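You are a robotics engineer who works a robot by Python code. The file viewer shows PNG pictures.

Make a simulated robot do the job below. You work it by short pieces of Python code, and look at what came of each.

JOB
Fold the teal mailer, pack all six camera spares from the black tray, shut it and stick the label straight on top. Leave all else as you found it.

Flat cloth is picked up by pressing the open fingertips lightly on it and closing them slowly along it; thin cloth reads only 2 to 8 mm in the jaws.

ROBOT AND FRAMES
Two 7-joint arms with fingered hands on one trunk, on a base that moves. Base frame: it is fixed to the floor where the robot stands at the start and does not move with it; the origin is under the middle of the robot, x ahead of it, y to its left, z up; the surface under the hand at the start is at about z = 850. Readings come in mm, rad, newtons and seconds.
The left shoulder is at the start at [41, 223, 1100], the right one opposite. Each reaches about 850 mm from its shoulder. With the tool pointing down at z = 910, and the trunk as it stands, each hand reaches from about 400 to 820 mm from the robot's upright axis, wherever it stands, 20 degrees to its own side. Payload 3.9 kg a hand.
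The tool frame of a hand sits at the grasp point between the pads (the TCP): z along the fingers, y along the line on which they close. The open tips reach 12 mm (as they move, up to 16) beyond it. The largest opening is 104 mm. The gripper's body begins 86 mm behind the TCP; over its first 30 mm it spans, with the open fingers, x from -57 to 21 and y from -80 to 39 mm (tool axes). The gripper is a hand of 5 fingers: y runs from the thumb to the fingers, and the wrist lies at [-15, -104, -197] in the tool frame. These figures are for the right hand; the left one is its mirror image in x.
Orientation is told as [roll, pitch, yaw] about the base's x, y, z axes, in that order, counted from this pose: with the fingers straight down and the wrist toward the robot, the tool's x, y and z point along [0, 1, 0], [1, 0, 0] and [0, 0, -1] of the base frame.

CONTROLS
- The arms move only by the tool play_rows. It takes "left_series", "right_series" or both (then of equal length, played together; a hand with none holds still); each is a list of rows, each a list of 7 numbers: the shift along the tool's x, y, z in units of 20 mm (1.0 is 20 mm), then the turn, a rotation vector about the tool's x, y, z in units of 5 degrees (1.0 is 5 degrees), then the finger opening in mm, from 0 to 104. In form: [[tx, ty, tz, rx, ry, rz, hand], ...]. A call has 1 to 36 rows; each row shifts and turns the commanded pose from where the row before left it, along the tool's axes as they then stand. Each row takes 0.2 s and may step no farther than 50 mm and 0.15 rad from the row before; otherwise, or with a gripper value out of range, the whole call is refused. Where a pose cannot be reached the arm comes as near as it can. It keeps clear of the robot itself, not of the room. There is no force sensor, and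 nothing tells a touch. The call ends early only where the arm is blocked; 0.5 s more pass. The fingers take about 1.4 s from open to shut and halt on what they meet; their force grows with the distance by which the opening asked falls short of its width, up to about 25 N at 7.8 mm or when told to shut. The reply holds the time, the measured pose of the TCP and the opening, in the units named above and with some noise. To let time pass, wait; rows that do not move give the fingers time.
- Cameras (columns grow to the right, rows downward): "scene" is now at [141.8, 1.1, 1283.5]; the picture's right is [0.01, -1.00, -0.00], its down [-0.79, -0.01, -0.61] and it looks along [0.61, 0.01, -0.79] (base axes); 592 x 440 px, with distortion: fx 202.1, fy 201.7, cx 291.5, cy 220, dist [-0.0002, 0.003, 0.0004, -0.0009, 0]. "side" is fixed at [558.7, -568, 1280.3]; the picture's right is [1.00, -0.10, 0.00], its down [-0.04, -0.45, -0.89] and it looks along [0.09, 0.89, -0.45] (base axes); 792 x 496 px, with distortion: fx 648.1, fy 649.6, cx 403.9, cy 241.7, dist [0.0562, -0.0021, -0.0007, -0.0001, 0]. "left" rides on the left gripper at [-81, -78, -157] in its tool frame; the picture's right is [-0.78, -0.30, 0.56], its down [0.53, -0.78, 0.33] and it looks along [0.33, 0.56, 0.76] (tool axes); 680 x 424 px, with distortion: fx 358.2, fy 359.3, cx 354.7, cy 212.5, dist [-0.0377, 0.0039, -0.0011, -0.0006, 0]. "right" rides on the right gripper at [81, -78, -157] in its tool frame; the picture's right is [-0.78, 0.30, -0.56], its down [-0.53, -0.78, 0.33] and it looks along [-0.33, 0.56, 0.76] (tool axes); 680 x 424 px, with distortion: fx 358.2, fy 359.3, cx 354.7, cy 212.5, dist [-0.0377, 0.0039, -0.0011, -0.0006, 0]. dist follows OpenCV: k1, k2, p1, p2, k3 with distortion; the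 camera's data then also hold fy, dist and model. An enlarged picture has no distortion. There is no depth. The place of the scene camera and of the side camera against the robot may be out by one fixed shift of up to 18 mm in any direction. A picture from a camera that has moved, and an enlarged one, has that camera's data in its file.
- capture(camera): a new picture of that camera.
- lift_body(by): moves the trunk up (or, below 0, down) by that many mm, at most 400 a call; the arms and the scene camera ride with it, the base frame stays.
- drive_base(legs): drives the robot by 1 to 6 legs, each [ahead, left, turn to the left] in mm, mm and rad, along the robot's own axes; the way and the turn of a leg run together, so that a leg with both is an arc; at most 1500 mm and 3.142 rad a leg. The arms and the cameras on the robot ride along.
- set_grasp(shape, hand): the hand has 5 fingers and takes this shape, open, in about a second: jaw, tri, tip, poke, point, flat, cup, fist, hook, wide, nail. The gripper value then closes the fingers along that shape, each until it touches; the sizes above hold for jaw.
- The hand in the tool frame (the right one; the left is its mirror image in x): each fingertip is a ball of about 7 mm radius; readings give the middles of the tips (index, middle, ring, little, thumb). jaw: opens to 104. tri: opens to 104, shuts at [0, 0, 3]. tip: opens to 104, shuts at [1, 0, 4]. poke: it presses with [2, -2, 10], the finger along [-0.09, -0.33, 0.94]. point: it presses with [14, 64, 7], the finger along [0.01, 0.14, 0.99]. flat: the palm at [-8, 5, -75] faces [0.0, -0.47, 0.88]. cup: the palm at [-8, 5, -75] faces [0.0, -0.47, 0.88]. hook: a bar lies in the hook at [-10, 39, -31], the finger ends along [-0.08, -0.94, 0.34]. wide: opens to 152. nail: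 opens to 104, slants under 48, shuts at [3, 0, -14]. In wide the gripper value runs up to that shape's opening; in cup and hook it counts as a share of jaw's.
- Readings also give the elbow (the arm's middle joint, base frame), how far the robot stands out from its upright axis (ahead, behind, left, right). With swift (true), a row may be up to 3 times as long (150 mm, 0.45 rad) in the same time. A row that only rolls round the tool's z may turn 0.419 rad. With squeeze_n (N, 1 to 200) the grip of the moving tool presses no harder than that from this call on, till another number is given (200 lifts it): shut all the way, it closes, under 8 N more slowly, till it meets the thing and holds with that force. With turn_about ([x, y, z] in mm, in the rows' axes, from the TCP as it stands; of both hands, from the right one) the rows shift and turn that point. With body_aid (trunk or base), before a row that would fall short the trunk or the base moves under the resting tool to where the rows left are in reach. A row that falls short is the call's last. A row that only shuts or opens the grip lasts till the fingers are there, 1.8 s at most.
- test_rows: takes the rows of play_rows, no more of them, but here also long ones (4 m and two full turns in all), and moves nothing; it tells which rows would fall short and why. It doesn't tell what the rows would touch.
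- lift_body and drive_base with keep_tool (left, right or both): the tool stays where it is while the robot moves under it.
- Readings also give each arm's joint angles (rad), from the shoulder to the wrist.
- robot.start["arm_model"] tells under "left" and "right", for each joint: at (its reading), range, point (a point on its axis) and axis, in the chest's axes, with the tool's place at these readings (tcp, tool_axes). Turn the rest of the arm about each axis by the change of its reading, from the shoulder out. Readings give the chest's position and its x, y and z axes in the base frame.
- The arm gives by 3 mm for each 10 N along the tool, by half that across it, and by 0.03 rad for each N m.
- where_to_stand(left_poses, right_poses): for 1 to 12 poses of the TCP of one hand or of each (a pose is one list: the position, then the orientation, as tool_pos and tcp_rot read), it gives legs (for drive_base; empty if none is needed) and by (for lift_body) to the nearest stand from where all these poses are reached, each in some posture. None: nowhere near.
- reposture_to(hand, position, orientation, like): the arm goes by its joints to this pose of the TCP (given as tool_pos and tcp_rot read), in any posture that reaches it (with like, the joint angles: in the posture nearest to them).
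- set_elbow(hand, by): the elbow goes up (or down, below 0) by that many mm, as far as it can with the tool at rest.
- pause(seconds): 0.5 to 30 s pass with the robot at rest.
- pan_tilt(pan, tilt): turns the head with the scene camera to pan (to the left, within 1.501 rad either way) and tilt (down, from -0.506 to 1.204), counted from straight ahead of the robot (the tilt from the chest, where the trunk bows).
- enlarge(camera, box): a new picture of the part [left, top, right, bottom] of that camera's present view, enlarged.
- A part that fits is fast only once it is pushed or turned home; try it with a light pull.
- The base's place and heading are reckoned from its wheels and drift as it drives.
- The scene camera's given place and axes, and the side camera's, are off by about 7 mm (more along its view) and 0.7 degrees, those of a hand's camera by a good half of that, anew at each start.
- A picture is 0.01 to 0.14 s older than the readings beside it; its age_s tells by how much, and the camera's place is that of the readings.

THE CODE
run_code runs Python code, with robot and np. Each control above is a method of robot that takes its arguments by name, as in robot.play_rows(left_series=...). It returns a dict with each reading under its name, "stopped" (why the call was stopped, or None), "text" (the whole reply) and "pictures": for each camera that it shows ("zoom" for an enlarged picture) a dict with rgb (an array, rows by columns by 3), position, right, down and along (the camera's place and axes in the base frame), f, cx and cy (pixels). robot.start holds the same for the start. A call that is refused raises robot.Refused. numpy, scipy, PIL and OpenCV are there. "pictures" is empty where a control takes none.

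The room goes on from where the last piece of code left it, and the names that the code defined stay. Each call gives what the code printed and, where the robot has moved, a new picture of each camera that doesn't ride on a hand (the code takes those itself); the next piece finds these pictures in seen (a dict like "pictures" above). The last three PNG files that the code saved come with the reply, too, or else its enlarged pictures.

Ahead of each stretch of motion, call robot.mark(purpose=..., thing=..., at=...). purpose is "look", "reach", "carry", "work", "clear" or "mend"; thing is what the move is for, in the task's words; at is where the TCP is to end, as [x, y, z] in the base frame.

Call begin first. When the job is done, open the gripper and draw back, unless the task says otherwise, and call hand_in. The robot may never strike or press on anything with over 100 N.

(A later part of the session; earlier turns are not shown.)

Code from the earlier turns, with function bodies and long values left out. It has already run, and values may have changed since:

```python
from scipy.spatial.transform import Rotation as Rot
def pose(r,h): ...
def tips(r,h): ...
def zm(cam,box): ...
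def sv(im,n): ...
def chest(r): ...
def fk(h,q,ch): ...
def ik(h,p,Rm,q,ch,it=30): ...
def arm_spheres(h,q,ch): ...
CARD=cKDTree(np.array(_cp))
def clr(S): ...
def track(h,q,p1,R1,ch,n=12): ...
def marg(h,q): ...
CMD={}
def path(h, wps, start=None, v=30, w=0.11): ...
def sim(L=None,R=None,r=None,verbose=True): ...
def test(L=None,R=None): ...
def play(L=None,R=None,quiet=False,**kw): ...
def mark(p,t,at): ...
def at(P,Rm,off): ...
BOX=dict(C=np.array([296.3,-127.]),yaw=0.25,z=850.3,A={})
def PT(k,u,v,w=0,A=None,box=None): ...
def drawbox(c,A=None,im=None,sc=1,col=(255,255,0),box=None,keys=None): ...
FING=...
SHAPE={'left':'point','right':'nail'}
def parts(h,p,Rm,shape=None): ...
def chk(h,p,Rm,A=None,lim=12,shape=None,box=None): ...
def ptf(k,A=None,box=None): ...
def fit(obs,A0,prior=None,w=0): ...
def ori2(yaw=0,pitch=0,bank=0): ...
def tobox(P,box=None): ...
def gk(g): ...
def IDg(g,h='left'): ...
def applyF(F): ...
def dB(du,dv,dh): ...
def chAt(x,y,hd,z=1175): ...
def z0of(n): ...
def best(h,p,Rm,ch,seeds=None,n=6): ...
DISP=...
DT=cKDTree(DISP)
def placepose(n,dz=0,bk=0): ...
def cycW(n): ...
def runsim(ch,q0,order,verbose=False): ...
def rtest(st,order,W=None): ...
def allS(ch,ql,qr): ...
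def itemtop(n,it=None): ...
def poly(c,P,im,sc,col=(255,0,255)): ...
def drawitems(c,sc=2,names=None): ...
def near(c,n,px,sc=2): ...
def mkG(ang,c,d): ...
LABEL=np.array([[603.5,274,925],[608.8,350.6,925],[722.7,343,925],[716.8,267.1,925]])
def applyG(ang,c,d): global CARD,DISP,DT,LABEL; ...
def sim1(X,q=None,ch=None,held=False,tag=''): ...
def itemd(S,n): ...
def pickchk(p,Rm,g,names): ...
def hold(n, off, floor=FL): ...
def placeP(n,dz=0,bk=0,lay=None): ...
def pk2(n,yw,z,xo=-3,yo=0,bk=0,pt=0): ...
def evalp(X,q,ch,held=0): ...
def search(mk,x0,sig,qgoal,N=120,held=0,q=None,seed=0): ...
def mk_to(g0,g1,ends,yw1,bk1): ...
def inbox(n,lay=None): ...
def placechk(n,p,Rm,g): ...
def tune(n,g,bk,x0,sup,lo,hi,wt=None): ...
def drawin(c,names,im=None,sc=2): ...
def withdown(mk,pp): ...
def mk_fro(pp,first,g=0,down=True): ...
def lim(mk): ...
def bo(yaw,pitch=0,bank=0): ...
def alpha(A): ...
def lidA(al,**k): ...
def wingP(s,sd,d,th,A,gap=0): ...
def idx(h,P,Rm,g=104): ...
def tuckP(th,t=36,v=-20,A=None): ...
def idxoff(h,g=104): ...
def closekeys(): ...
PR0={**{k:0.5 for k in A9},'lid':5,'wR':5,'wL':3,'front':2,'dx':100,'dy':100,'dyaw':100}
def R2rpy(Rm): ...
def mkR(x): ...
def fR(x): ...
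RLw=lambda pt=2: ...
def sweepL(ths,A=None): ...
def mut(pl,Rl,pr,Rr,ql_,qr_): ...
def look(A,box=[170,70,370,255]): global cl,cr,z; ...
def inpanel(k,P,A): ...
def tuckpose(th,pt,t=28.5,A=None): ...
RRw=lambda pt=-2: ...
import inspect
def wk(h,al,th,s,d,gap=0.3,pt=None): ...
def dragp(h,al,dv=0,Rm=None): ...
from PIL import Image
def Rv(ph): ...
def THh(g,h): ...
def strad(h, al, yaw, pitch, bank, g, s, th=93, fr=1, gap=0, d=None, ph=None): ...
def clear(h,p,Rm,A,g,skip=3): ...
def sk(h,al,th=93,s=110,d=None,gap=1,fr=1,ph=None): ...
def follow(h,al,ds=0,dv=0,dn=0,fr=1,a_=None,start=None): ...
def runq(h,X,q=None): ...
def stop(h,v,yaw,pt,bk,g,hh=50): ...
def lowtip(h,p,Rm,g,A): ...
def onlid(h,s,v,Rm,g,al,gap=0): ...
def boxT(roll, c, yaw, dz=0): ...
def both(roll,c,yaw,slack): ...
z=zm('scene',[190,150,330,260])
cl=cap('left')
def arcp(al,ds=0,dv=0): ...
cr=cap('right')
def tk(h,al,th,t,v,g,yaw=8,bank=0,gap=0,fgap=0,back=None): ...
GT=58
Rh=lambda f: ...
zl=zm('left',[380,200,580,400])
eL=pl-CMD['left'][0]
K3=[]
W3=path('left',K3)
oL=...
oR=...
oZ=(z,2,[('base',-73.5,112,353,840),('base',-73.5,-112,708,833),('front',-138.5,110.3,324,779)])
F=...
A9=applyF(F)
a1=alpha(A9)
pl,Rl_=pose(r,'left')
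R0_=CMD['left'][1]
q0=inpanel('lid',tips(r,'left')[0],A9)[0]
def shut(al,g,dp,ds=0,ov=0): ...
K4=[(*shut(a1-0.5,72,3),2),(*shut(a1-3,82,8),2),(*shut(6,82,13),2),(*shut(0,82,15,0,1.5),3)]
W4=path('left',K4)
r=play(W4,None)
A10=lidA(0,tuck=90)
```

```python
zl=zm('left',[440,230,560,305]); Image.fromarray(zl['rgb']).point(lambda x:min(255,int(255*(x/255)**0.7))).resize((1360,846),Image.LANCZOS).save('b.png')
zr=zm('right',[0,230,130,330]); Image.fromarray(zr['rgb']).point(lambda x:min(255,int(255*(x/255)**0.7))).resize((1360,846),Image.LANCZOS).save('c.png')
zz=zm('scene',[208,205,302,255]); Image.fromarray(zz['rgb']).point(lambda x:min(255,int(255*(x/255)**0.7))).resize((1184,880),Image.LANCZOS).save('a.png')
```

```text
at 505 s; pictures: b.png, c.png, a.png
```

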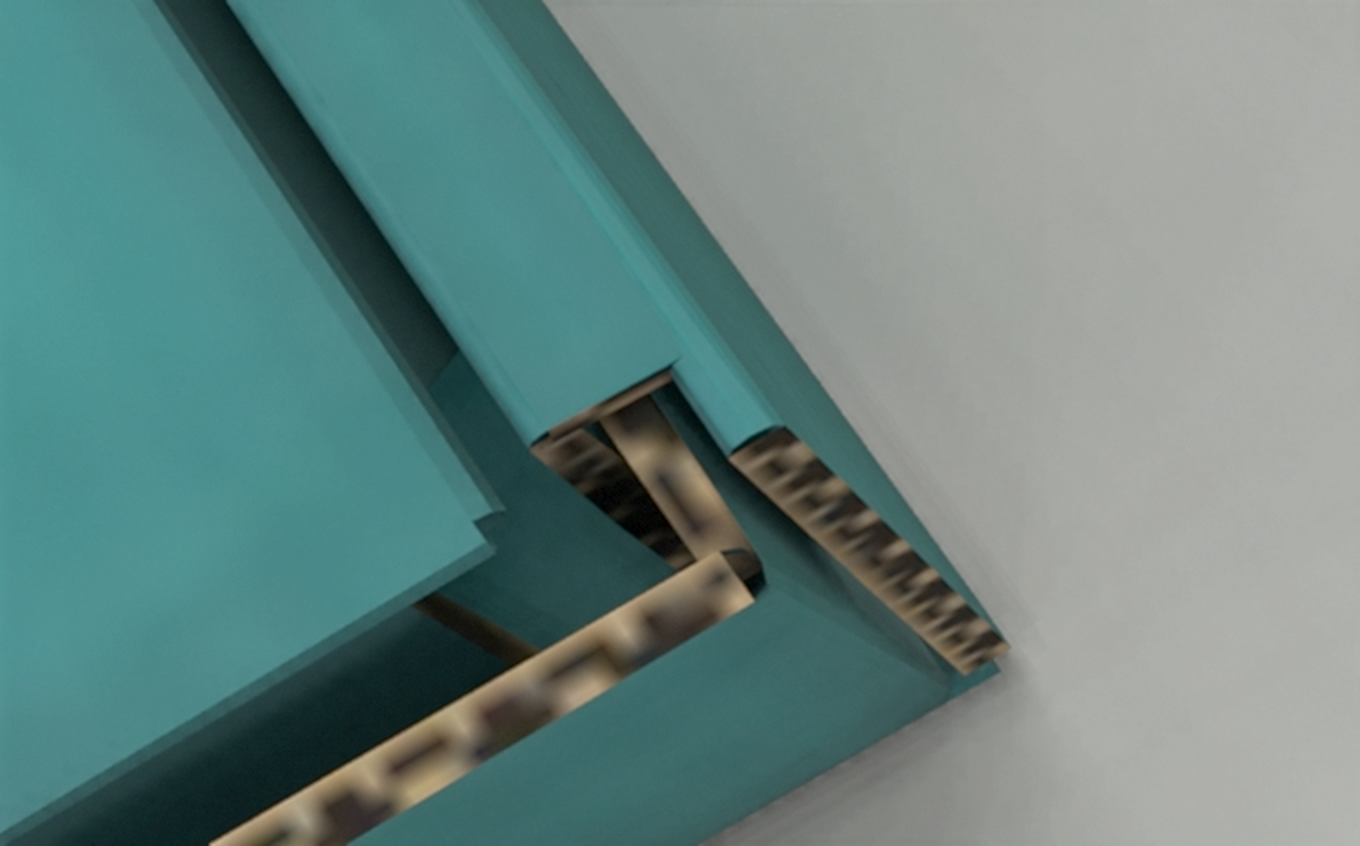

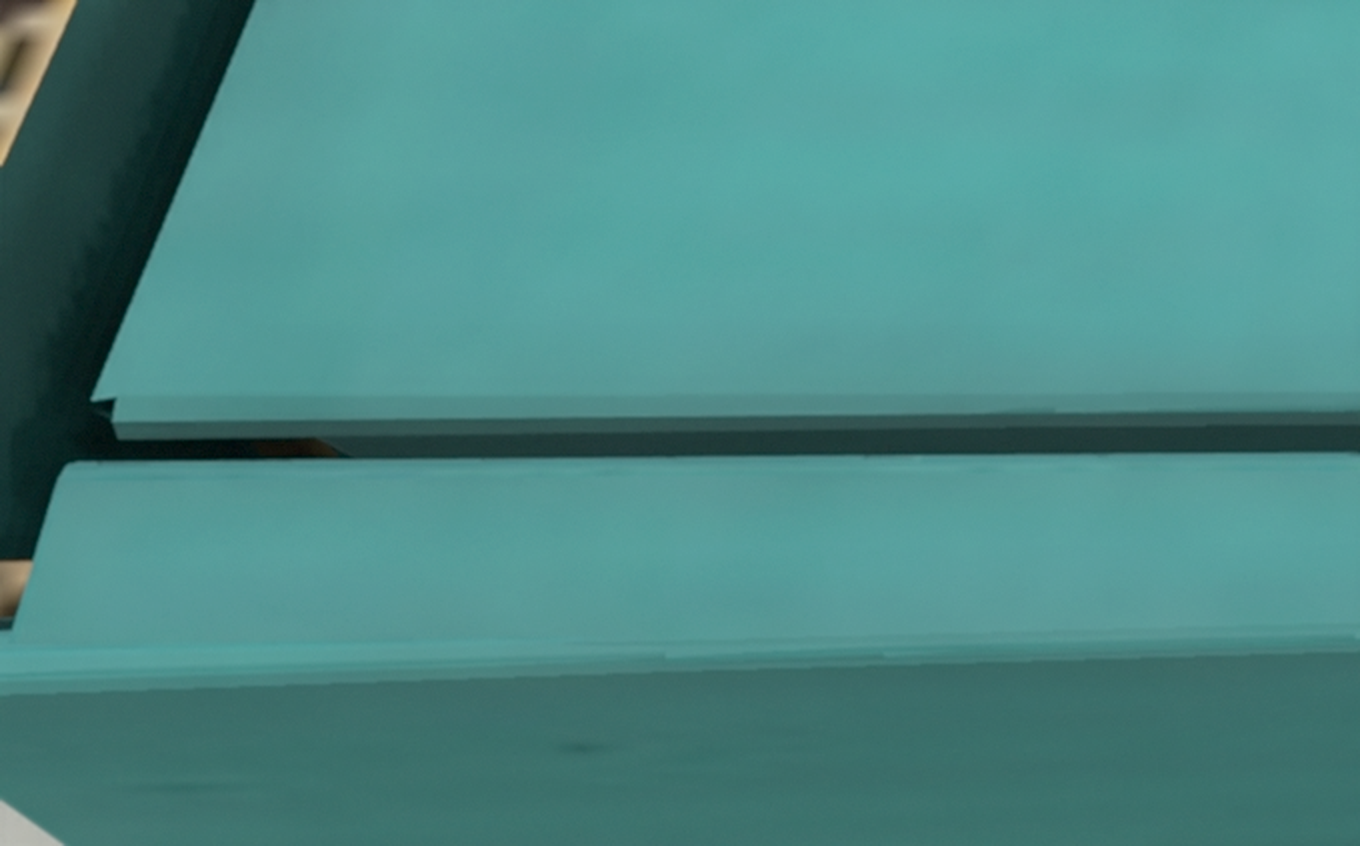

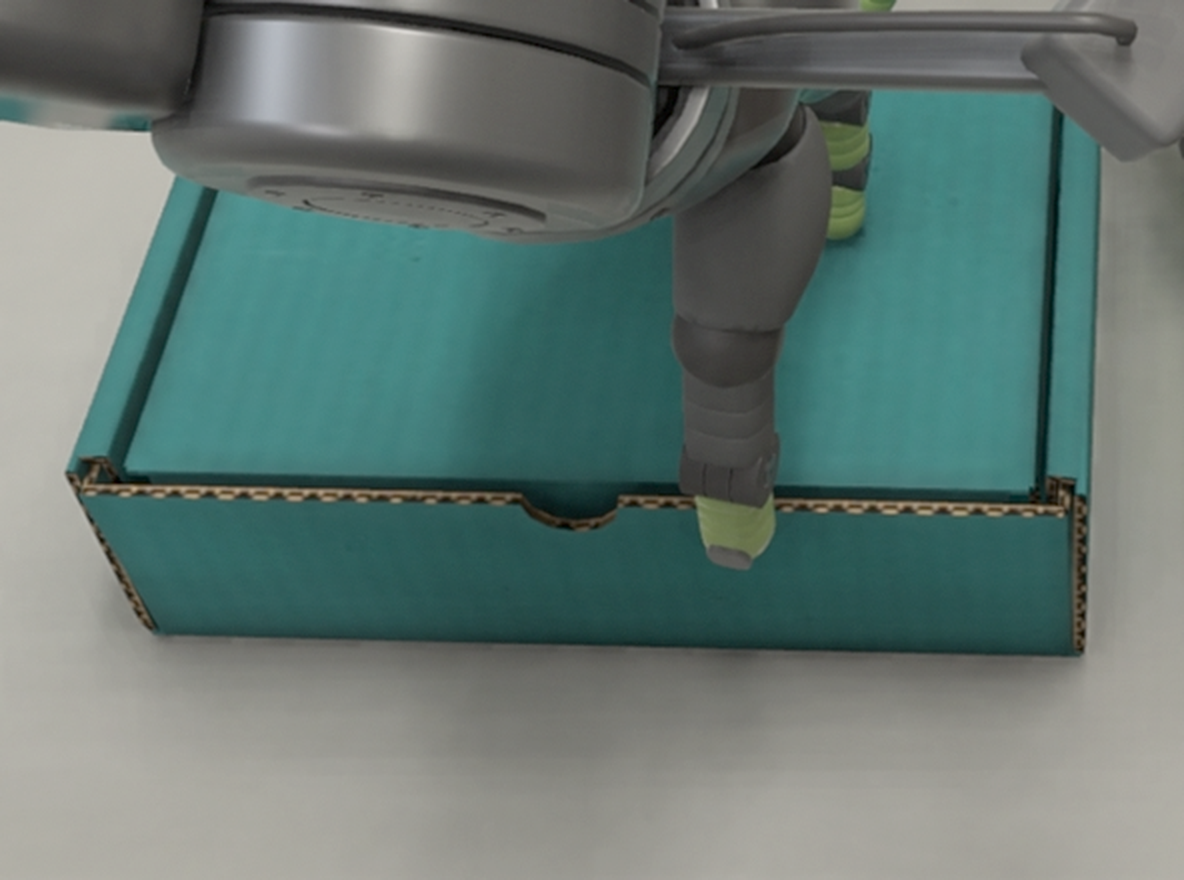

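```python
zs=zm('side',[370,160,495,250]); Image.fromarray(zs['rgb']).resize((1386,868),Image.LANCZOS).save('a.png')
zc=zm('scene',[0,235,110,315]); Image.fromarray(zc['rgb']).resize((1184,880),Image.LANCZOS).save('b.png')
print(np.round(LABEL,1)); print(np.round(DISP,1) if np.size(DISP)<40 else np.shape(DISP))
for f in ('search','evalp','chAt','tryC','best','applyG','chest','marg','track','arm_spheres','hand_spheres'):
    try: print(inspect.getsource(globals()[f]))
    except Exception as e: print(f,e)
print(FING['j0']['thumb'].round(0).tolist()); print([j['range'] for j in robot.start['arm_model']['right']['joints']] if 'joints' in robot.start['arm_model']['right'] else robot.start['arm_model']['right'])
```

```text
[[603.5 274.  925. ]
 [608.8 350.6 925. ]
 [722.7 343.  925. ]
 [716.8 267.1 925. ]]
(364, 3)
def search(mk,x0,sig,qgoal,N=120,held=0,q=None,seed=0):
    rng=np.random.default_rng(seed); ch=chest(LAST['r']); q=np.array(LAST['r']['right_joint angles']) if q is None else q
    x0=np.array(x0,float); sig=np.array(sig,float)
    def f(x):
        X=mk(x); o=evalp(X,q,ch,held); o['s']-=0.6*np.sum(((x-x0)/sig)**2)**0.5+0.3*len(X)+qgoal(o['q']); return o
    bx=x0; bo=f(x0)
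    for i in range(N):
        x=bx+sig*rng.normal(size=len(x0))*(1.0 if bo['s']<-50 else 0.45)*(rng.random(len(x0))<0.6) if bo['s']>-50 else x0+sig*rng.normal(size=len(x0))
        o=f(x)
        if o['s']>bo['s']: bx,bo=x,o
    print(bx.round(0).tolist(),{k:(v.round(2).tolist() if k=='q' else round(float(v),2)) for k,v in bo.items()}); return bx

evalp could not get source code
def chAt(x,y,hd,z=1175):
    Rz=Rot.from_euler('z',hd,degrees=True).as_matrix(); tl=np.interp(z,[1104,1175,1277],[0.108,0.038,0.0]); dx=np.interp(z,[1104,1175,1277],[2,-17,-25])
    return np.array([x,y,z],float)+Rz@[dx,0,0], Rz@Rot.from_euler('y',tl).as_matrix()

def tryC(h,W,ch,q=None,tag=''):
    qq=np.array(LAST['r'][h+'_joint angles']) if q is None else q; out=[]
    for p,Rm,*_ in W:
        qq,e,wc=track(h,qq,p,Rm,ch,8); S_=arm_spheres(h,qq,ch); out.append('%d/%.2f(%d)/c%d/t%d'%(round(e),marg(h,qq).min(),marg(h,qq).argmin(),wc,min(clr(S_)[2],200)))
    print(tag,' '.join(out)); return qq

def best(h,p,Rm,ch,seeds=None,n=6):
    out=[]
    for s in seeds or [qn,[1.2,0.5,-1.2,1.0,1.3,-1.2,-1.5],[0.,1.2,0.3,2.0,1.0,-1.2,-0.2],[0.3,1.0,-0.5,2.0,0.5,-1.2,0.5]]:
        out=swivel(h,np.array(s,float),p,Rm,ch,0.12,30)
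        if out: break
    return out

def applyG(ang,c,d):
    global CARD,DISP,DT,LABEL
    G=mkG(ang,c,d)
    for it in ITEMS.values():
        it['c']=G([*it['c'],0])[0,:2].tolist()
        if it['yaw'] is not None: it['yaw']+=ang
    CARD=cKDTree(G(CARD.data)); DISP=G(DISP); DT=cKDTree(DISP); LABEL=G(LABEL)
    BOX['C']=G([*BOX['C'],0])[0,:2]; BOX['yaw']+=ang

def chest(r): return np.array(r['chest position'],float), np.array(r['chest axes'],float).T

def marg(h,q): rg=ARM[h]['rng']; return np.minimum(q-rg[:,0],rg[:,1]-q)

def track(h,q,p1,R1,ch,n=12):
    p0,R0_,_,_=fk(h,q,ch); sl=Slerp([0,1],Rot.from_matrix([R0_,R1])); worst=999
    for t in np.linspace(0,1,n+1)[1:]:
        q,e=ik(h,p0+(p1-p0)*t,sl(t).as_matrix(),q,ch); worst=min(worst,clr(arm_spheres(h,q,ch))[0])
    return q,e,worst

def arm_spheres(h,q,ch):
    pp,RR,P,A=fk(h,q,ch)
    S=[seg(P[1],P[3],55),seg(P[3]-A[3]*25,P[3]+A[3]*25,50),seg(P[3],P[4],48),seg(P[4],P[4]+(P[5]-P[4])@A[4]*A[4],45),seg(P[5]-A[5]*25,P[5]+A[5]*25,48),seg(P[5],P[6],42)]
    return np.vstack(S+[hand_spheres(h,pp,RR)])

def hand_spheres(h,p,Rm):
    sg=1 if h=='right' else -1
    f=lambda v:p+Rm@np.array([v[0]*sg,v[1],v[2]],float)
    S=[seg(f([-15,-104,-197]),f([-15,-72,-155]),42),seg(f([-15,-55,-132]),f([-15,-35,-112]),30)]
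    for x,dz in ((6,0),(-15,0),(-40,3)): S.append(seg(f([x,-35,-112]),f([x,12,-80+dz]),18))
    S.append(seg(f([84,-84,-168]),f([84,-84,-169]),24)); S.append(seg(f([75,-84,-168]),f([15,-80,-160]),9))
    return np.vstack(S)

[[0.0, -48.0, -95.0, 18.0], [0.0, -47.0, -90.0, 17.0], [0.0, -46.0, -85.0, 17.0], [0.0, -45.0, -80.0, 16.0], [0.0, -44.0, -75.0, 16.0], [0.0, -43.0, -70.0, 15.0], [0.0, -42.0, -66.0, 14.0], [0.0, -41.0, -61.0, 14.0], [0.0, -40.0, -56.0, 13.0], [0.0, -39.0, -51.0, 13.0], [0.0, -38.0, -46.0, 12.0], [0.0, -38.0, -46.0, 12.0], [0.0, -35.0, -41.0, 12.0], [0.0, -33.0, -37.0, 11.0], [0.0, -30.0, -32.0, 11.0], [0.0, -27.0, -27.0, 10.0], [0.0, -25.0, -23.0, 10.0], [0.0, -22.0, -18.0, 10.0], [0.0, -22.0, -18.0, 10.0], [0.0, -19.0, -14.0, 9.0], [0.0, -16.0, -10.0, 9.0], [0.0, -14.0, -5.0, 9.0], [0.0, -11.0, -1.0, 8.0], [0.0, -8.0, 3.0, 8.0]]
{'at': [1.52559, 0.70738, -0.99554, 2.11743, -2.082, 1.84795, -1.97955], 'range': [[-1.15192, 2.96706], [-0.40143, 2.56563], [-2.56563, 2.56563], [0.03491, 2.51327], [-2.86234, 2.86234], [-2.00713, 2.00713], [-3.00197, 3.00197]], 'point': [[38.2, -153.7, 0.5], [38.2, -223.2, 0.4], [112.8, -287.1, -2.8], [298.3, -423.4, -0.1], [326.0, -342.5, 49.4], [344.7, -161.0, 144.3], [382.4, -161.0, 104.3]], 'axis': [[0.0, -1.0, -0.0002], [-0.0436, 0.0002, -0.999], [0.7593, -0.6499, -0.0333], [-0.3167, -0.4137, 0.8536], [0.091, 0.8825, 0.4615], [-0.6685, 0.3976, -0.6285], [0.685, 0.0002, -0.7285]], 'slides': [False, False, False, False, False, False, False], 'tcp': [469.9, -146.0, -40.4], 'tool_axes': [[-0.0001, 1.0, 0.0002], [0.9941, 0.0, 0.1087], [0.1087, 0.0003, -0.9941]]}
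at 505 s; pictures: a.png, b.png
```

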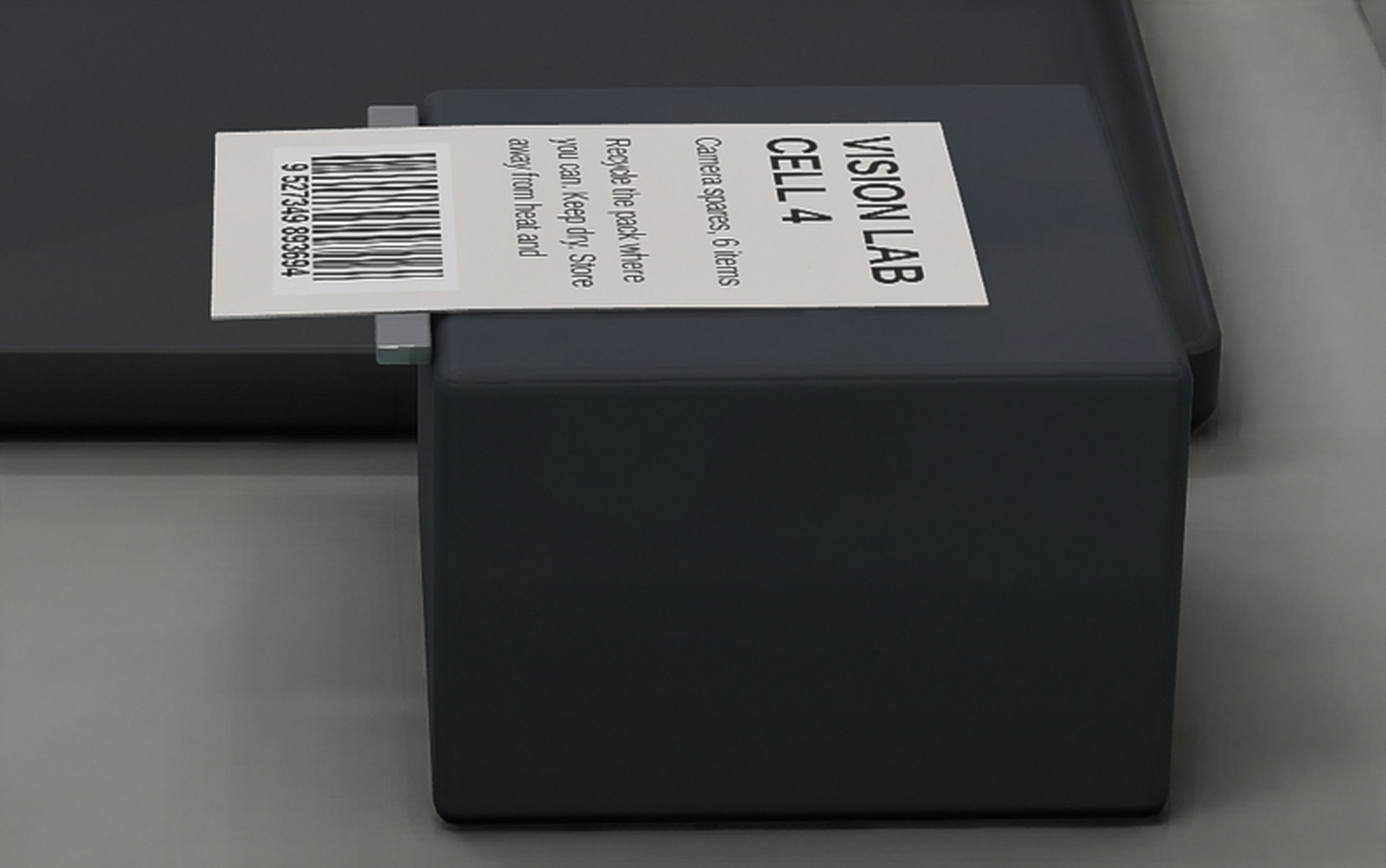

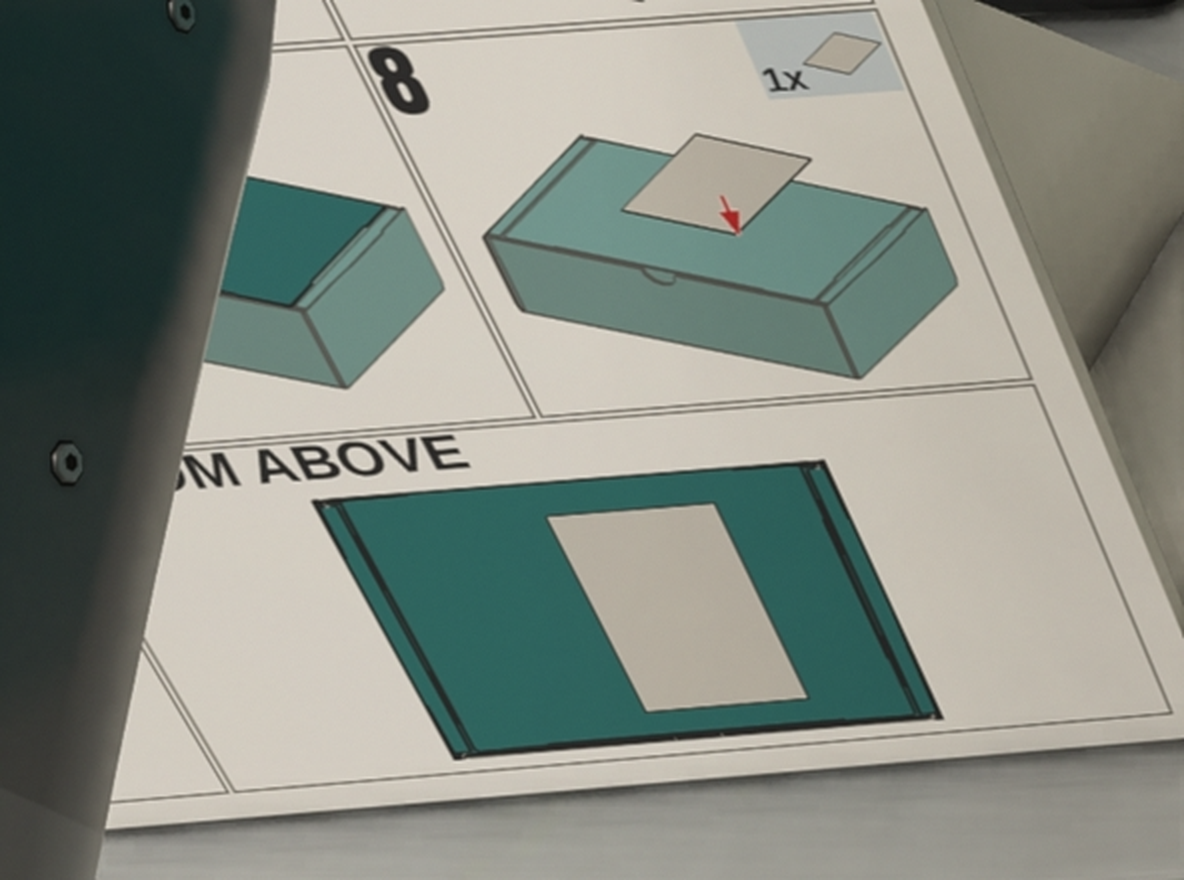

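```python
import cv2
zc=zm('scene',[18,268,100,312]); im=np.ascontiguousarray(zc['rgb']); Image.fromarray(im).resize((im.shape[1]*2,im.shape[0]*2),Image.LANCZOS).save('a.png')
src=np.float32([[314,501],[824,461],[941,718],[456,759]]); dst=np.float32([[-114.7,-75],[114.7,-75],[114.7,75],[-114.7,75]])
H=cv2.getPerspectiveTransform(src,dst); print(cv2.perspectiveTransform(np.float32([[[547,517],[715,503],[807,698],[647,712],[675,740],[722,735]]]),H).round(1))
```

```text
[[[-18.1 -56.6]
  [ 58.2 -57. ]
  [ 57.7  56.7]
  [-17.8  57. ]
  [-11.6  74.7]
  [ 10.8  74.1]]]
at 505 s; pictures: a.png
```

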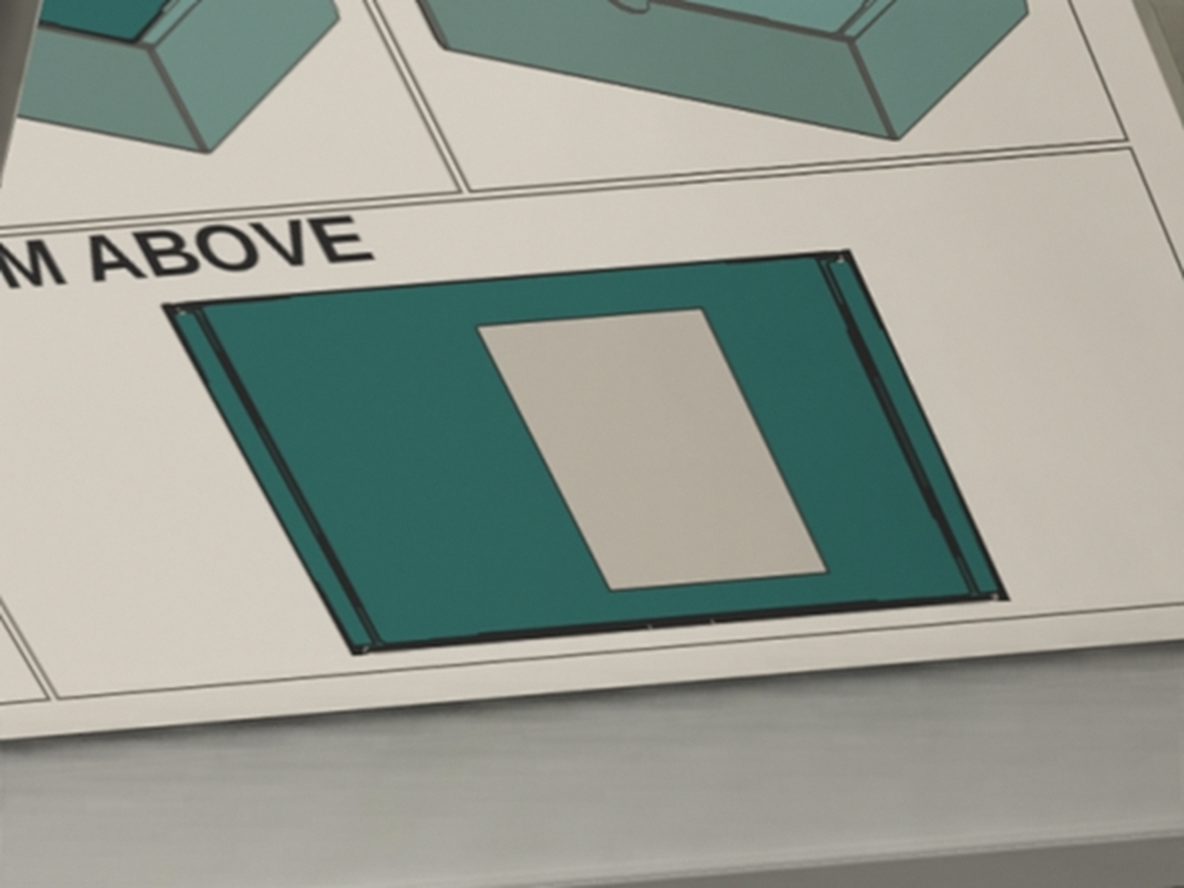

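```python
oL=(cl,2,[('back',138.5,-110.3,750,184),('base',-73.5,-113.3,1055,577),('front',-138.5,-110.3,1010,568)])
oR=(cr,2,[('base',-73.5,-113.3,82,709),('base',73.5,-113.3,700,677),('back',138.5,110.3,655,68),('lid',282.5,-101.3,15,556)])
oZ=(z,2,[('base',-73.5,112,352,843),('base',-73.5,-112,705,849),('front',-138.5,110.3,324,786)])
F=fit([oL,oR,oZ],{**A10,'dx':0,'dy':0,'dyaw':0},prior={**PR0,'wL':1,'wR':1,'lid':3,'back':2,'tuck':1,'front':2,'dx':12,'dy':5,'dyaw':4}); A9=applyF(F); print(alpha(A9),BOX['C'],BOX['yaw'])
Lc=LABEL[:2].mean(0); Lax=LABEL[2:].mean(0)-Lc; Lax/=np.linalg.norm(Lax); Lyaw=np.degrees(np.arctan2(Lax[1],Lax[0])); print(Lc,Lyaw)
def boxclr(S):
    q=np.abs(tobox(S[:,:3])-[0,0,33])-[78,115,35]; return round((np.linalg.norm(np.maximum(q,0),axis=1)-S[:,3]).min())
def pickpose(az,pt,back=0,up=0,dep=11):
    Rm=ori2(az,pt,0); return at(Lc+Lax*dep+[0,0,up]-back*np.array([np.cos(np.radians(az)),np.sin(np.radians(az)),0]),Rm,[0,0,3.5]),Rm
q0=np.array(r['right_joint angles'])
def inframe(p,Rm,a,b):
    # the pose that rides along with the robot from stand a to stand b
    Rz=Rot.from_euler('z',b[2]-a[2],degrees=True).as_matrix(); return Rz@(np.array(p)-[a[0],a[1],0])+[b[0],b[1],0],Rz@Rm
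S0=(-101.6,-86.8,-9.8); ch0=chest(r)
for S1 in ((-70,-40,30),(-60,0,25),(-50,30,20),(-40,60,15)):
  ch1=chAt(*S1,1173)
  for az in (15,28):
    pre=pickpose(az,-60,70,110); pre0=inframe(*pre,S1,S0)
    X=path('right',[(CMD['right'][0]+[10,-10,80],None,104),(*pre0,40)]); q=q0.copy(); mm=9
    for x in X: q,e=ik('right',x[0],x[1],q,ch0); mm=min(mm,marg('right',q).min())
    o=[]
    for w in (pickpose(az,-66,50,8),pickpose(az,-66)):
        q,e,wc=track('right',q,w[0],w[1],ch1,8); S=arm_spheres('right',q,ch1); o.append((round(e),round(float(marg('right',q).min()),2),wc,clr(S)[2],boxclr(S)))
    print(S1,az,round(mm,2),o,q.round(2).tolist(),fk('right',q,ch1)[2][3].round())
```

```text
{'back': 89.5, 'lid': 91.2, 'front': 85.0, 'oR': 90.0, 'sR': 84.0, 'iR': 96.0, 'eBR': 90.0, 'eFR': 90.0, 'eFL': 90.0, 'eBL': 90.0, 'oL': 90.1, 'sL': 84.0, 'iL': 96.0, 'wR': 88.0, 'wL': 87.1, 'tuck': 90.0, 'dx': -5.1, 'dy': -0.4, 'dyaw': -2.4} rms 1.75 max 6.8
-0.7000000000000028 [433.  -65.7] -10.600000000000003
[606.15 312.3  925.  ] -3.6516883994642417
(-70, -40, 30) 15 0.52 [(0, 0.38, -20, -1, 22), (0, 0.13, 11, -6, 43)] [1.15, -0.27, -1.58, 0.21, -0.82, -1.0, 2.25] [ 249.    9. 1034.]
(-70, -40, 30) 28 0.66 [(0, 0.56, 21, -1, -19), (0, 0.4, 52, -6, -13)] [1.06, 0.0, -1.28, 0.64, -1.17, -0.84, 2.2] [ 295.  -65. 1005.]
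(-60, 0, 25) 15 0.53 [(0, 0.42, -20, -1, 14), (0, 0.28, 11, -8, 20)] [1.12, -0.12, -1.55, 0.61, -0.82, -1.1, 2.1] [ 288.  -20. 1021.]
(-60, 0, 25) 28 0.66 [(0, 0.57, 21, -2, -20), (0, 0.44, 52, -7, -21)] [1.0, 0.04, -1.24, 0.81, -1.2, -0.82, 2.12] [298. -72. 989.]
(-50, 30, 20) 15 0.51 [(0, 0.41, -20, -2, 12), (0, 0.3, 11, -8, 14)] [1.09, -0.11, -1.54, 0.73, -0.86, -1.11, 2.06] [ 293.  -25. 1013.]
(-50, 30, 20) 28 0.64 [(0, 0.55, 21, -2, -17), (0, 0.43, 52, -8, -25)] [0.96, 0.02, -1.22, 0.89, -1.24, -0.78, 2.09] [292. -72. 979.]
(-40, 60, 15) 15 0.49 [(0, 0.41, -20, -2, 10), (0, 0.3, 11, -8, 9)] [1.06, -0.1, -1.52, 0.83, -0.91, -1.1, 2.03] [ 293.  -28. 1004.]
(-40, 60, 15) 28 0.61 [(0, 0.53, 21, -2, -11), (0, 0.41, 52, -8, -26)] [0.91, 0.01, -1.17, 0.96, -1.3, -0.72, 2.06] [281. -69. 966.]
at 505 s; pictures: none, as the robot has not moved
```

```python
for S1 in ((-70,-20,28),(-55,20,22),(-40,60,18)):
  ch1=chAt(*S1,1173)
  for az in (18,24):
   for pt in (-55,-60):
    pre=pickpose(az,pt,60,100); pre0=inframe(*pre,S1,S0)
    X=path('right',[(CMD['right'][0]+[10,-10,80],None,104),(*pre0,40)]); q=q0.copy(); mm=9
    for x in X: q,e=ik('right',x[0],x[1],q,ch0); mm=min(mm,marg('right',q).min())
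    o=[]
    for w in (pickpose(az,pt,30,6),pickpose(az,pt)):
        q,e,wc=track('right',q,w[0],w[1],ch1,8); S=arm_spheres('right',q,ch1); o.append((round(e),round(float(marg('right',q).min()),2),wc,clr(S)[2],boxclr(S)))
    d,ii=CARD.query(S[:,:3]); i=int(np.argmin(d-S[:,3]))
    print(S1,az,pt,round(mm,2),o,q.round(1).tolist(),fk('right',q,ch1)[2][3].round(),'near card',S[i].round(),CARD.data[ii[i]].round())
```

```text
(-70, -20, 28) 18 -55 0.57 [(0, 0.47, -17, 38, 31), (0, 0.39, 21, 33, 34)] [1.2, -0.0, -1.5, 0.7, -0.6, -1.0, 1.9] [ 305.  -45. 1036.] near card [412. 333. 955.  24.] [420. 377. 950.]
(-70, -20, 28) 18 -60 0.56 [(0, 0.44, -15, 19, 16), (0, 0.35, 23, 14, 20)] [1.1, -0.0, -1.4, 0.7, -0.8, -1.0, 2.0] [ 293.  -40. 1022.] near card [410. 333. 938.  24.] [414. 378. 925.]
(-70, -20, 28) 24 -55 0.65 [(0, 0.54, -3, 38, 17), (0, 0.46, 41, 33, 20)] [1.1, 0.1, -1.4, 0.8, -0.7, -0.9, 1.9] [ 311.  -69. 1022.] near card [411. 312. 955.  24.] [420. 377. 950.]
(-70, -20, 28) 24 -60 0.62 [(0, 0.51, 0, 19, 0), (0, 0.42, 44, 14, 3)] [1.1, 0.0, -1.3, 0.8, -0.9, -0.9, 2.0] [ 298.  -64. 1006.] near card [409. 311. 938.  24.] [414. 378. 925.]
(-55, 20, 22) 18 -55 0.56 [(0, 0.47, -17, 38, 26), (0, 0.4, 21, 33, 27)] [1.1, 0.0, -1.5, 0.9, -0.6, -1.0, 1.8] [ 314.  -51. 1026.] near card [412. 333. 955.  24.] [420. 377. 950.]
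(-55, 20, 22) 18 -60 0.54 [(0, 0.45, -15, 19, 10), (0, 0.38, 23, 14, 11)] [1.1, -0.0, -1.4, 0.8, -0.8, -1.0, 1.9] [ 301.  -47. 1009.] near card [410. 333. 938.  24.] [414. 378. 925.]
(-55, 20, 22) 24 -55 0.63 [(0, 0.53, -3, 38, 12), (0, 0.46, 41, 32, 14)] [1.1, 0.1, -1.3, 1.0, -0.7, -0.9, 1.8] [ 314.  -72. 1010.] near card [411. 312. 955.  24.] [420. 377. 950.]
(-55, 20, 22) 24 -60 0.6 [(0, 0.5, 0, 19, -5), (0, 0.43, 44, 14, -4)] [1.0, 0.0, -1.2, 0.9, -1.0, -0.8, 1.9] [300. -68. 992.] near card [409. 311. 938.  24.] [414. 378. 925.]
(-40, 60, 18) 18 -55 0.6 [(0, 0.52, -17, 38, 19), (0, 0.46, 21, 32, 19)] [1.1, 0.1, -1.5, 1.1, -0.6, -1.0, 1.8] [ 323.  -57. 1014.] near card [412. 333. 955.  24.] [420. 377. 950.]
(-40, 60, 18) 18 -60 0.58 [(0, 0.5, -16, 19, 3), (0, 0.44, 23, 13, 1)] [1.0, 0.0, -1.4, 1.0, -0.8, -1.0, 1.8] [310. -53. 994.] near card [410. 333. 938.  24.] [414. 378. 925.]
(-40, 60, 18) 24 -55 0.66 [(0, 0.58, -3, 38, 6), (0, 0.51, 41, 32, 7)] [1.0, 0.1, -1.3, 1.1, -0.7, -0.9, 1.7] [318. -76. 997.] near card [411. 312. 955.  24.] [420. 377. 950.]
(-40, 60, 18) 24 -60 0.63 [(0, 0.55, 0, 19, -10), (0, 0.48, 44, 13, -12)] [0.9, 0.1, -1.2, 1.1, -1.0, -0.8, 1.8] [302. -72. 976.] near card [409. 311. 938.  24.] [414. 378. 925.]
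at 505 s; pictures: none, as the robot has not moved
```

```python
def pickpose(az,pt,back=0,up=0,dep=16):
    Rm=ori2(az,pt,0); return at(Lc+Lax*dep+[0,0,up]-back*np.array([np.cos(np.radians(az)),np.sin(np.radians(az)),0]),Rm,[0,0,3.5]),Rm
for S1,zc_ in (((-70,-20,28),1173),((-60,-10,28),1173),((-45,10,28),1225),((-50,30,26),1225),((-80,-20,32),1173)):
  ch1=chAt(*S1,zc_)
  for az in (24,29):
   for pt in (-50,-55):
    pre=pickpose(az,pt,10,90); pre0=inframe(*pre,S1,S0); pre0=(pre0[0]-[0,0,zc_-1173],pre0[1])
    X=path('right',[(CMD['right'][0]+[10,-10,80],None,104),(*pre0,80)]); q=q0.copy(); mm=9
    for x in X: q,e=ik('right',x[0],x[1],q,ch0); mm=min(mm,marg('right',q).min())
    o=[]
    for w in (pickpose(az,pt,8,2),pickpose(az,pt)):
        q,e,wc=track('right',q,w[0],w[1],ch1,8); S=arm_spheres('right',q,ch1); o.append((round(e),round(float(marg('right',q).min()),2),wc,clr(S)[2],boxclr(S)))
    print(S1,zc_,az,pt,round(mm,2),o,q.round(1).tolist(),fk('right',q,ch1)[2][3].round())
```

```text
(-70, -20, 28) 1173 24 -50 0.57 [(0, 0.49, 18, 54, 35), (0, 0.47, 41, 52, 36)] [1.2, 0.1, -1.4, 0.8, -0.5, -0.8, 1.8] [ 318.  -69. 1034.]
(-70, -20, 28) 1173 24 -55 0.54 [(0, 0.46, 24, 34, 14), (0, 0.44, 42, 33, 15)] [1.1, 0.0, -1.2, 0.8, -0.8, -0.8, 1.8] [ 305.  -66. 1014.]
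(-70, -20, 28) 1173 29 -50 0.6 [(0, 0.53, 23, 53, 26), (0, 0.51, 59, 51, 27)] [1.1, 0.1, -1.2, 0.9, -0.6, -0.7, 1.7] [ 318.  -84. 1020.]
(-70, -20, 28) 1173 29 -55 0.57 [(0, 0.49, 29, 34, 4), (0, 0.47, 60, 32, 5)] [1.0, 0.1, -1.1, 0.9, -0.9, -0.7, 1.8] [302. -80. 998.]
(-60, -10, 28) 1173 24 -50 0.61 [(0, 0.54, 18, 53, 33), (0, 0.52, 41, 52, 33)] [1.1, 0.1, -1.4, 1.0, -0.5, -0.9, 1.7] [ 333.  -75. 1029.]
(-60, -10, 28) 1173 24 -55 0.58 [(0, 0.51, 24, 34, 10), (0, 0.49, 42, 32, 12)] [1.1, 0.1, -1.3, 0.9, -0.7, -0.9, 1.8] [ 320.  -74. 1007.]
(-60, -10, 28) 1173 29 -50 0.64 [(0, 0.58, 23, 53, 24), (0, 0.56, 59, 51, 24)] [1.1, 0.2, -1.3, 1.0, -0.6, -0.8, 1.7] [ 332.  -90. 1015.]
(-60, -10, 28) 1173 29 -55 0.61 [(0, 0.54, 29, 34, 1), (0, 0.52, 60, 32, 2)] [1.0, 0.1, -1.1, 1.0, -0.8, -0.7, 1.7] [315. -87. 991.]
(-45, 10, 28) 1225 24 -50 0.63 [(0, 0.54, 13, 54, 37), (0, 0.52, 41, 52, 38)] [1.0, 0.1, -1.3, 0.9, -0.7, -0.9, 1.8] [ 324.  -70. 1042.]
(-45, 10, 28) 1225 24 -55 0.59 [(0, 0.5, 18, 35, 17), (0, 0.48, 42, 33, 19)] [0.9, 0.1, -1.1, 0.9, -1.0, -0.8, 1.9] [ 308.  -65. 1023.]
(-45, 10, 28) 1225 29 -50 0.66 [(0, 0.57, 18, 53, 28), (0, 0.55, 59, 51, 29)] [0.9, 0.1, -1.1, 1.0, -0.8, -0.7, 1.7] [ 320.  -83. 1028.]
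(-45, 10, 28) 1225 29 -55 0.6 [(0, 0.52, 24, 34, 7), (0, 0.5, 60, 33, 8)] [0.8, 0.1, -1.0, 0.9, -1.1, -0.7, 1.8] [ 298.  -77. 1007.]
(-50, 30, 26) 1225 24 -50 0.64 [(0, 0.55, 13, 54, 34), (0, 0.53, 41, 52, 36)] [1.0, 0.1, -1.2, 1.0, -0.7, -0.8, 1.8] [ 315.  -67. 1037.]
(-50, 30, 26) 1225 24 -55 0.59 [(0, 0.51, 18, 34, 15), (0, 0.49, 42, 33, 17)] [0.9, 0.1, -1.1, 0.9, -1.0, -0.8, 1.8] [ 297.  -62. 1017.]
(-50, 30, 26) 1225 29 -50 0.66 [(0, 0.57, 18, 53, 25), (0, 0.55, 59, 51, 26)] [0.9, 0.1, -1.1, 1.0, -0.8, -0.7, 1.7] [ 307.  -79. 1022.]
(-50, 30, 26) 1225 29 -55 0.59 [(0, 0.51, 24, 34, 5), (0, 0.49, 60, 32, 5)] [0.8, 0.1, -0.9, 1.0, -1.1, -0.6, 1.8] [ 285.  -71. 1001.]
(-80, -20, 32) 1173 24 -50 0.66 [(0, 0.59, 18, 54, 34), (0, 0.57, 41, 52, 35)] [1.2, 0.2, -1.3, 0.9, -0.5, -0.9, 1.7] [ 326.  -72. 1032.]
(-80, -20, 32) 1173 24 -55 0.64 [(0, 0.56, 24, 34, 12), (0, 0.54, 42, 32, 14)] [1.1, 0.1, -1.2, 0.9, -0.7, -0.8, 1.8] [ 313.  -70. 1011.]
(-80, -20, 32) 1173 29 -50 0.66 [(0, 0.63, 23, 53, 26), (0, 0.61, 59, 51, 26)] [1.1, 0.2, -1.2, 1.0, -0.6, -0.7, 1.7] [ 325.  -87. 1019.]
(-80, -20, 32) 1173 29 -55 0.66 [(0, 0.59, 29, 34, 3), (0, 0.57, 60, 32, 4)] [1.0, 0.2, -1.1, 0.9, -0.8, -0.7, 1.8] [309. -84. 995.]
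at 505 s; pictures: none, as the robot has not moved
```

```python
S1=(-78,-20,31); ch1=chAt(*S1,1173); AZ,PTc=27,-53
def robp(x,y,z_,S): return np.array([S[0],S[1],0])+Rot.from_euler('z',S[2],degrees=True).apply([x,y,z_])
pre=pickpose(AZ,PTc,14,52); pre=(pre[0]+[8,-45,0],pre[1]); pre0=inframe(*pre,S1,S0); print(pre[0].round(),pre0[0].round())
pR,RR_,_=CMD['right']; Rh=lambda a,b,f:Rot.from_rotvec(f*Rot.from_matrix(b@a.T).as_rotvec()).as_matrix()@a
WR=path('right',[(pR+dB(22,-8,22),None,104,2),(pR+dB(75,-70,80),Rh(RR_,pre0[1],.3),96,4),(*pre0,76,9)])
pL,RL_,_=CMD['left']; RP=ori2(S0[2]-22,-35,-8); PP=robp(415,235,1030,S0); print(PP.round())
WL=path('left',[(pL+[-3,4,30],None,82,2.5),(pL+[-25,70,80],Rh(RL_,RP,.3),76,4),(PP,RP,60,7)])
q=sim(WL,WR); print({h:q[h].round(2) for h in q})
print([min(boxclr(S) for S in parts('right',w[0],w[1],gk(w[2])).values()) for w in WR])
for f in np.linspace(0,1,7):
    S=tuple(np.array(S0)+f*(np.array(S1)-S0)); c=chAt(*S,1173); o=[]
    for h,W_ in (('left',WL),('right',WR)):
        p,Rm=inframe(W_[-1][0],W_[-1][1],S0,S); Sp=np.vstack([arm_spheres(h,q[h],c)]+list(parts(h,p,Rm,gk(W_[-1][2])).values())); o.append((clr(Sp),boxclr(Sp),round((DT.query(Sp[:,:3])[0]-Sp[:,3]).min())))
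    print(np.round(S),o)
qq=q['right']
for w in (pickpose(AZ,PTc,10,18),pickpose(AZ,PTc,5,0),pickpose(AZ,PTc)):
    qq,e,wc=track('right',qq,w[0],w[1],ch1,8); S=arm_spheres('right',qq,ch1); print(round(e),marg('right',qq).min().round(2),wc,clr(S),boxclr(S),qq.round(2))
test(WL,WR)
```

```text
[615. 259. 979.] [ 605. -329.  979.]
[ 347.   74. 1030.]
sim rows 16 card,wall,table,jointmargin,err {'left': [130.0, 404.0, 146.0, 0.04, 0.0], 'right': [492.0, 233.0, 92.0, 0.6, 0.0]} mutual 94
{'left': array([ 1.92,  1.59, -2.08,  2.46,  0.3 , -0.47,  1.35]), 'right': array([ 0.95,  0.31, -0.95,  1.28, -0.58, -0.8 ,  1.39])}
[10, 22, 39, 55, 73, 87, 94, 100, 107, 115, 122, 113, 99, 87, 78, 72]
[-102.  -87.  -10.] [((145, 439, 148), 99, 282), ((492, 166, 90), 71, 459)]
[-98. -76.  -3.] [((106, 463, 148), 136, 273), ((420, 145, 83), 32, 384)]
[-94. -65.   4.] [((68, 493, 148), 177, 282), ((346, 133, 83), 21, 313)]
[-90. -53.  11.] [((46, 530, 148), 228, 310), ((273, 132, 68), 21, 249)]
[-86. -42.  17.] [((69, 570, 148), 285, 345), ((200, 139, 68), 21, 178)]
[-82. -31.  24.] [((108, 613, 189), 342, 384), ((128, 158, 68), 20, 84)]
[-78. -20.  31.] [((149, 660, 999), 399, 427), ((60, 187, 68), 11, 12)]
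0 0.54 51 (51, 247, 58) 11 [ 0.98  0.14 -0.98  1.02 -0.75 -0.75  1.54]
0 0.52 52 (55, 243, 40) 4 [ 0.98  0.12 -0.99  0.94 -0.82 -0.71  1.62]
0 0.51 53 (53, 239, 40) 6 [ 0.99  0.11 -0.99  0.9  -0.83 -0.7   1.64]
every row is in reach
left fingertips at the last pose, as now bent (base frame): [[382.0, 50.0, 1053.0], [392.0, 63.0, 1052.0], [398.0, 79.0, 1051.0], [398.0, 97.0, 1061.0], [313.0, 90.0, 998.0]]
right fingertips at the last pose, as now bent (base frame): [[641.0, -335.0, 1023.0], [638.0, -352.0, 1025.0], [631.0, -366.0, 1027.0], [611.0, -378.0, 1037.0], [570.0, -323.0, 931.0]]
at 505 s; pictures: scene, side
```

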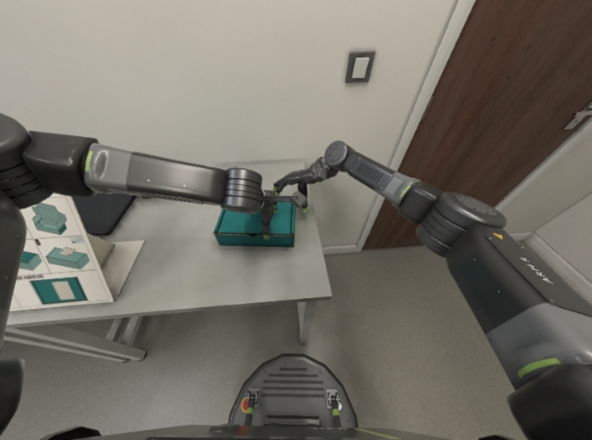

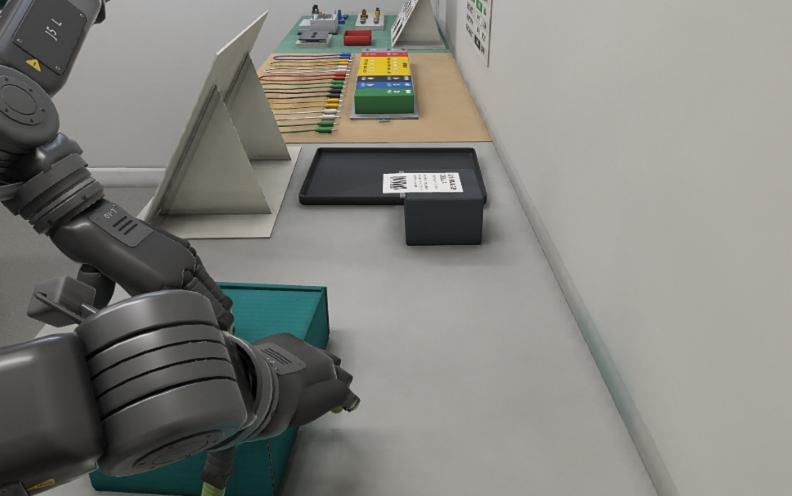

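```python
def sweepchk(q,Wl,Wr,Sa,Sb,n=7):
    for f in np.linspace(0,1,n):
        S=tuple(np.array(Sa)+f*(np.array(Sb)-Sa)); c=chAt(*S,1173); o=[]
        for h,w in (('left',Wl),('right',Wr)):
            p,Rm=inframe(w[0],w[1],Sa,S); Sp=np.vstack([arm_spheres(h,q[h],c)]+list(parts(h,p,Rm,gk(w[2])).values())); o.append((clr(Sp),boxclr(Sp),round((DT.query(Sp[:,:3])[0]-Sp[:,3]).min())))
        print(np.round(S),o)
for P_,pt,yw in (((580,170,1210),-35,-15),((560,150,1200),-25,-20)):
    RP=ori2(S0[2]+yw,pt,-8); PP=robp(*P_,S0)
    WL=path('left',[(pL+[-1,3,30],None,82,2.5),(pL+[20,45,120],Rh(RL_,RP,.3),76,3.5),(PP,RP,60,5)]); qL,m,c,e=runq('left',WL); print(P_,m,c,e,qL.round(2),fk('left',qL,ch0)[2][3].round())
    print([clr(np.vstack([arm_spheres('left',qL,chAt(*S,1173))]+list(parts('left',*inframe(PP,RP,S0,S),'j60').values())))[0] for S in np.linspace(S0,S1,7)])
res=[]
for AZ,PTc in ((25,-51),(27,-52)):
  pre=pickpose(AZ,PTc,14,66); pre=(pre[0]+[8,-40,0],pre[1]); pre0=inframe(*pre,S1,S0)
  for du,dv,dh,fr in ((75,-70,80,.3),(40,-60,110,.1),(20,-90,100,.2),(30,-40,120,.5),(90,-30,110,.15),(10,-120,70,.5)):
    WR=path('right',[(pR+dB(18,-8,24),None,104,2),(pR+dB(du,dv,dh),Rh(RR_,pre0[1],fr),96,4),(*pre0,76,9)]); qq,m,c,e=runq('right',WR); q_=qq
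    for w in (pickpose(AZ,PTc,10,18),pickpose(AZ,PTc)): qq,e,wc=track('right',qq,w[0],w[1],ch1,8); S=arm_spheres('right',qq,ch1)
    print(AZ,PTc,du,dv,dh,fr,m,clr(S),boxclr(S),qq.round(2))
```

```text
(580, 170, 1210) 0.42 129 0.0 [ 2.14  0.94 -1.8   1.9   0.95 -0.74  1.19] [ 180.  351. 1276.]
[190, 199, 167, 103, 65, 81, 115]
(560, 150, 1200) 0.46 129 0.0 [ 2.16  0.9  -1.77  1.83  1.31 -0.79  0.9 ] [ 186.  339. 1285.]
[199, 210, 179, 115, 73, 86, 100]
25 -51 75 -70 80 0.3 0.61 (46, 239, 47) 21 [ 1.07  0.12 -1.15  0.9  -0.67 -0.79  1.67]
25 -51 40 -60 110 0.1 0.61 (46, 239, 47) 22 [ 1.08  0.13 -1.18  0.9  -0.65 -0.8   1.68]
25 -51 20 -90 100 0.2 0.61 (46, 239, 47) 21 [ 1.07  0.13 -1.16  0.9  -0.66 -0.79  1.67]
25 -51 30 -40 120 0.5 0.61 (46, 239, 48) 34 [ 1.17  0.15 -1.39  0.9  -0.53 -0.85  1.79]
25 -51 90 -30 110 0.15 0.51 (46, 239, 48) 26 [ 1.11  0.14 -1.25  0.9  -0.61 -0.82  1.72]
25 -51 10 -120 70 0.5 0.61 (46, 239, 47) 22 [ 1.08  0.13 -1.18  0.9  -0.65 -0.8   1.68]
27 -52 75 -70 80 0.3 0.61 (53, 238, 44) 12 [ 1.02  0.13 -1.07  0.91 -0.75 -0.73  1.65]
27 -52 40 -60 110 0.1 0.61 (53, 238, 44) 14 [ 1.04  0.13 -1.09  0.91 -0.73 -0.74  1.67]
27 -52 20 -90 100 0.2 0.61 (53, 238, 44) 13 [ 1.03  0.13 -1.08  0.91 -0.74 -0.73  1.66]
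27 -52 30 -40 120 0.5 0.61 (53, 238, 44) 27 [ 1.13  0.17 -1.33  0.91 -0.6  -0.8   1.79]
27 -52 90 -30 110 0.15 0.5 (53, 238, 44) 17 [ 1.06  0.14 -1.16  0.91 -0.7  -0.76  1.7 ]
27 -52 10 -120 70 0.5 0.61 (53, 238, 44) 15 [ 1.04  0.14 -1.11  0.91 -0.72 -0.74  1.68]
at 505 s; pictures: none, as the robot has not moved
```

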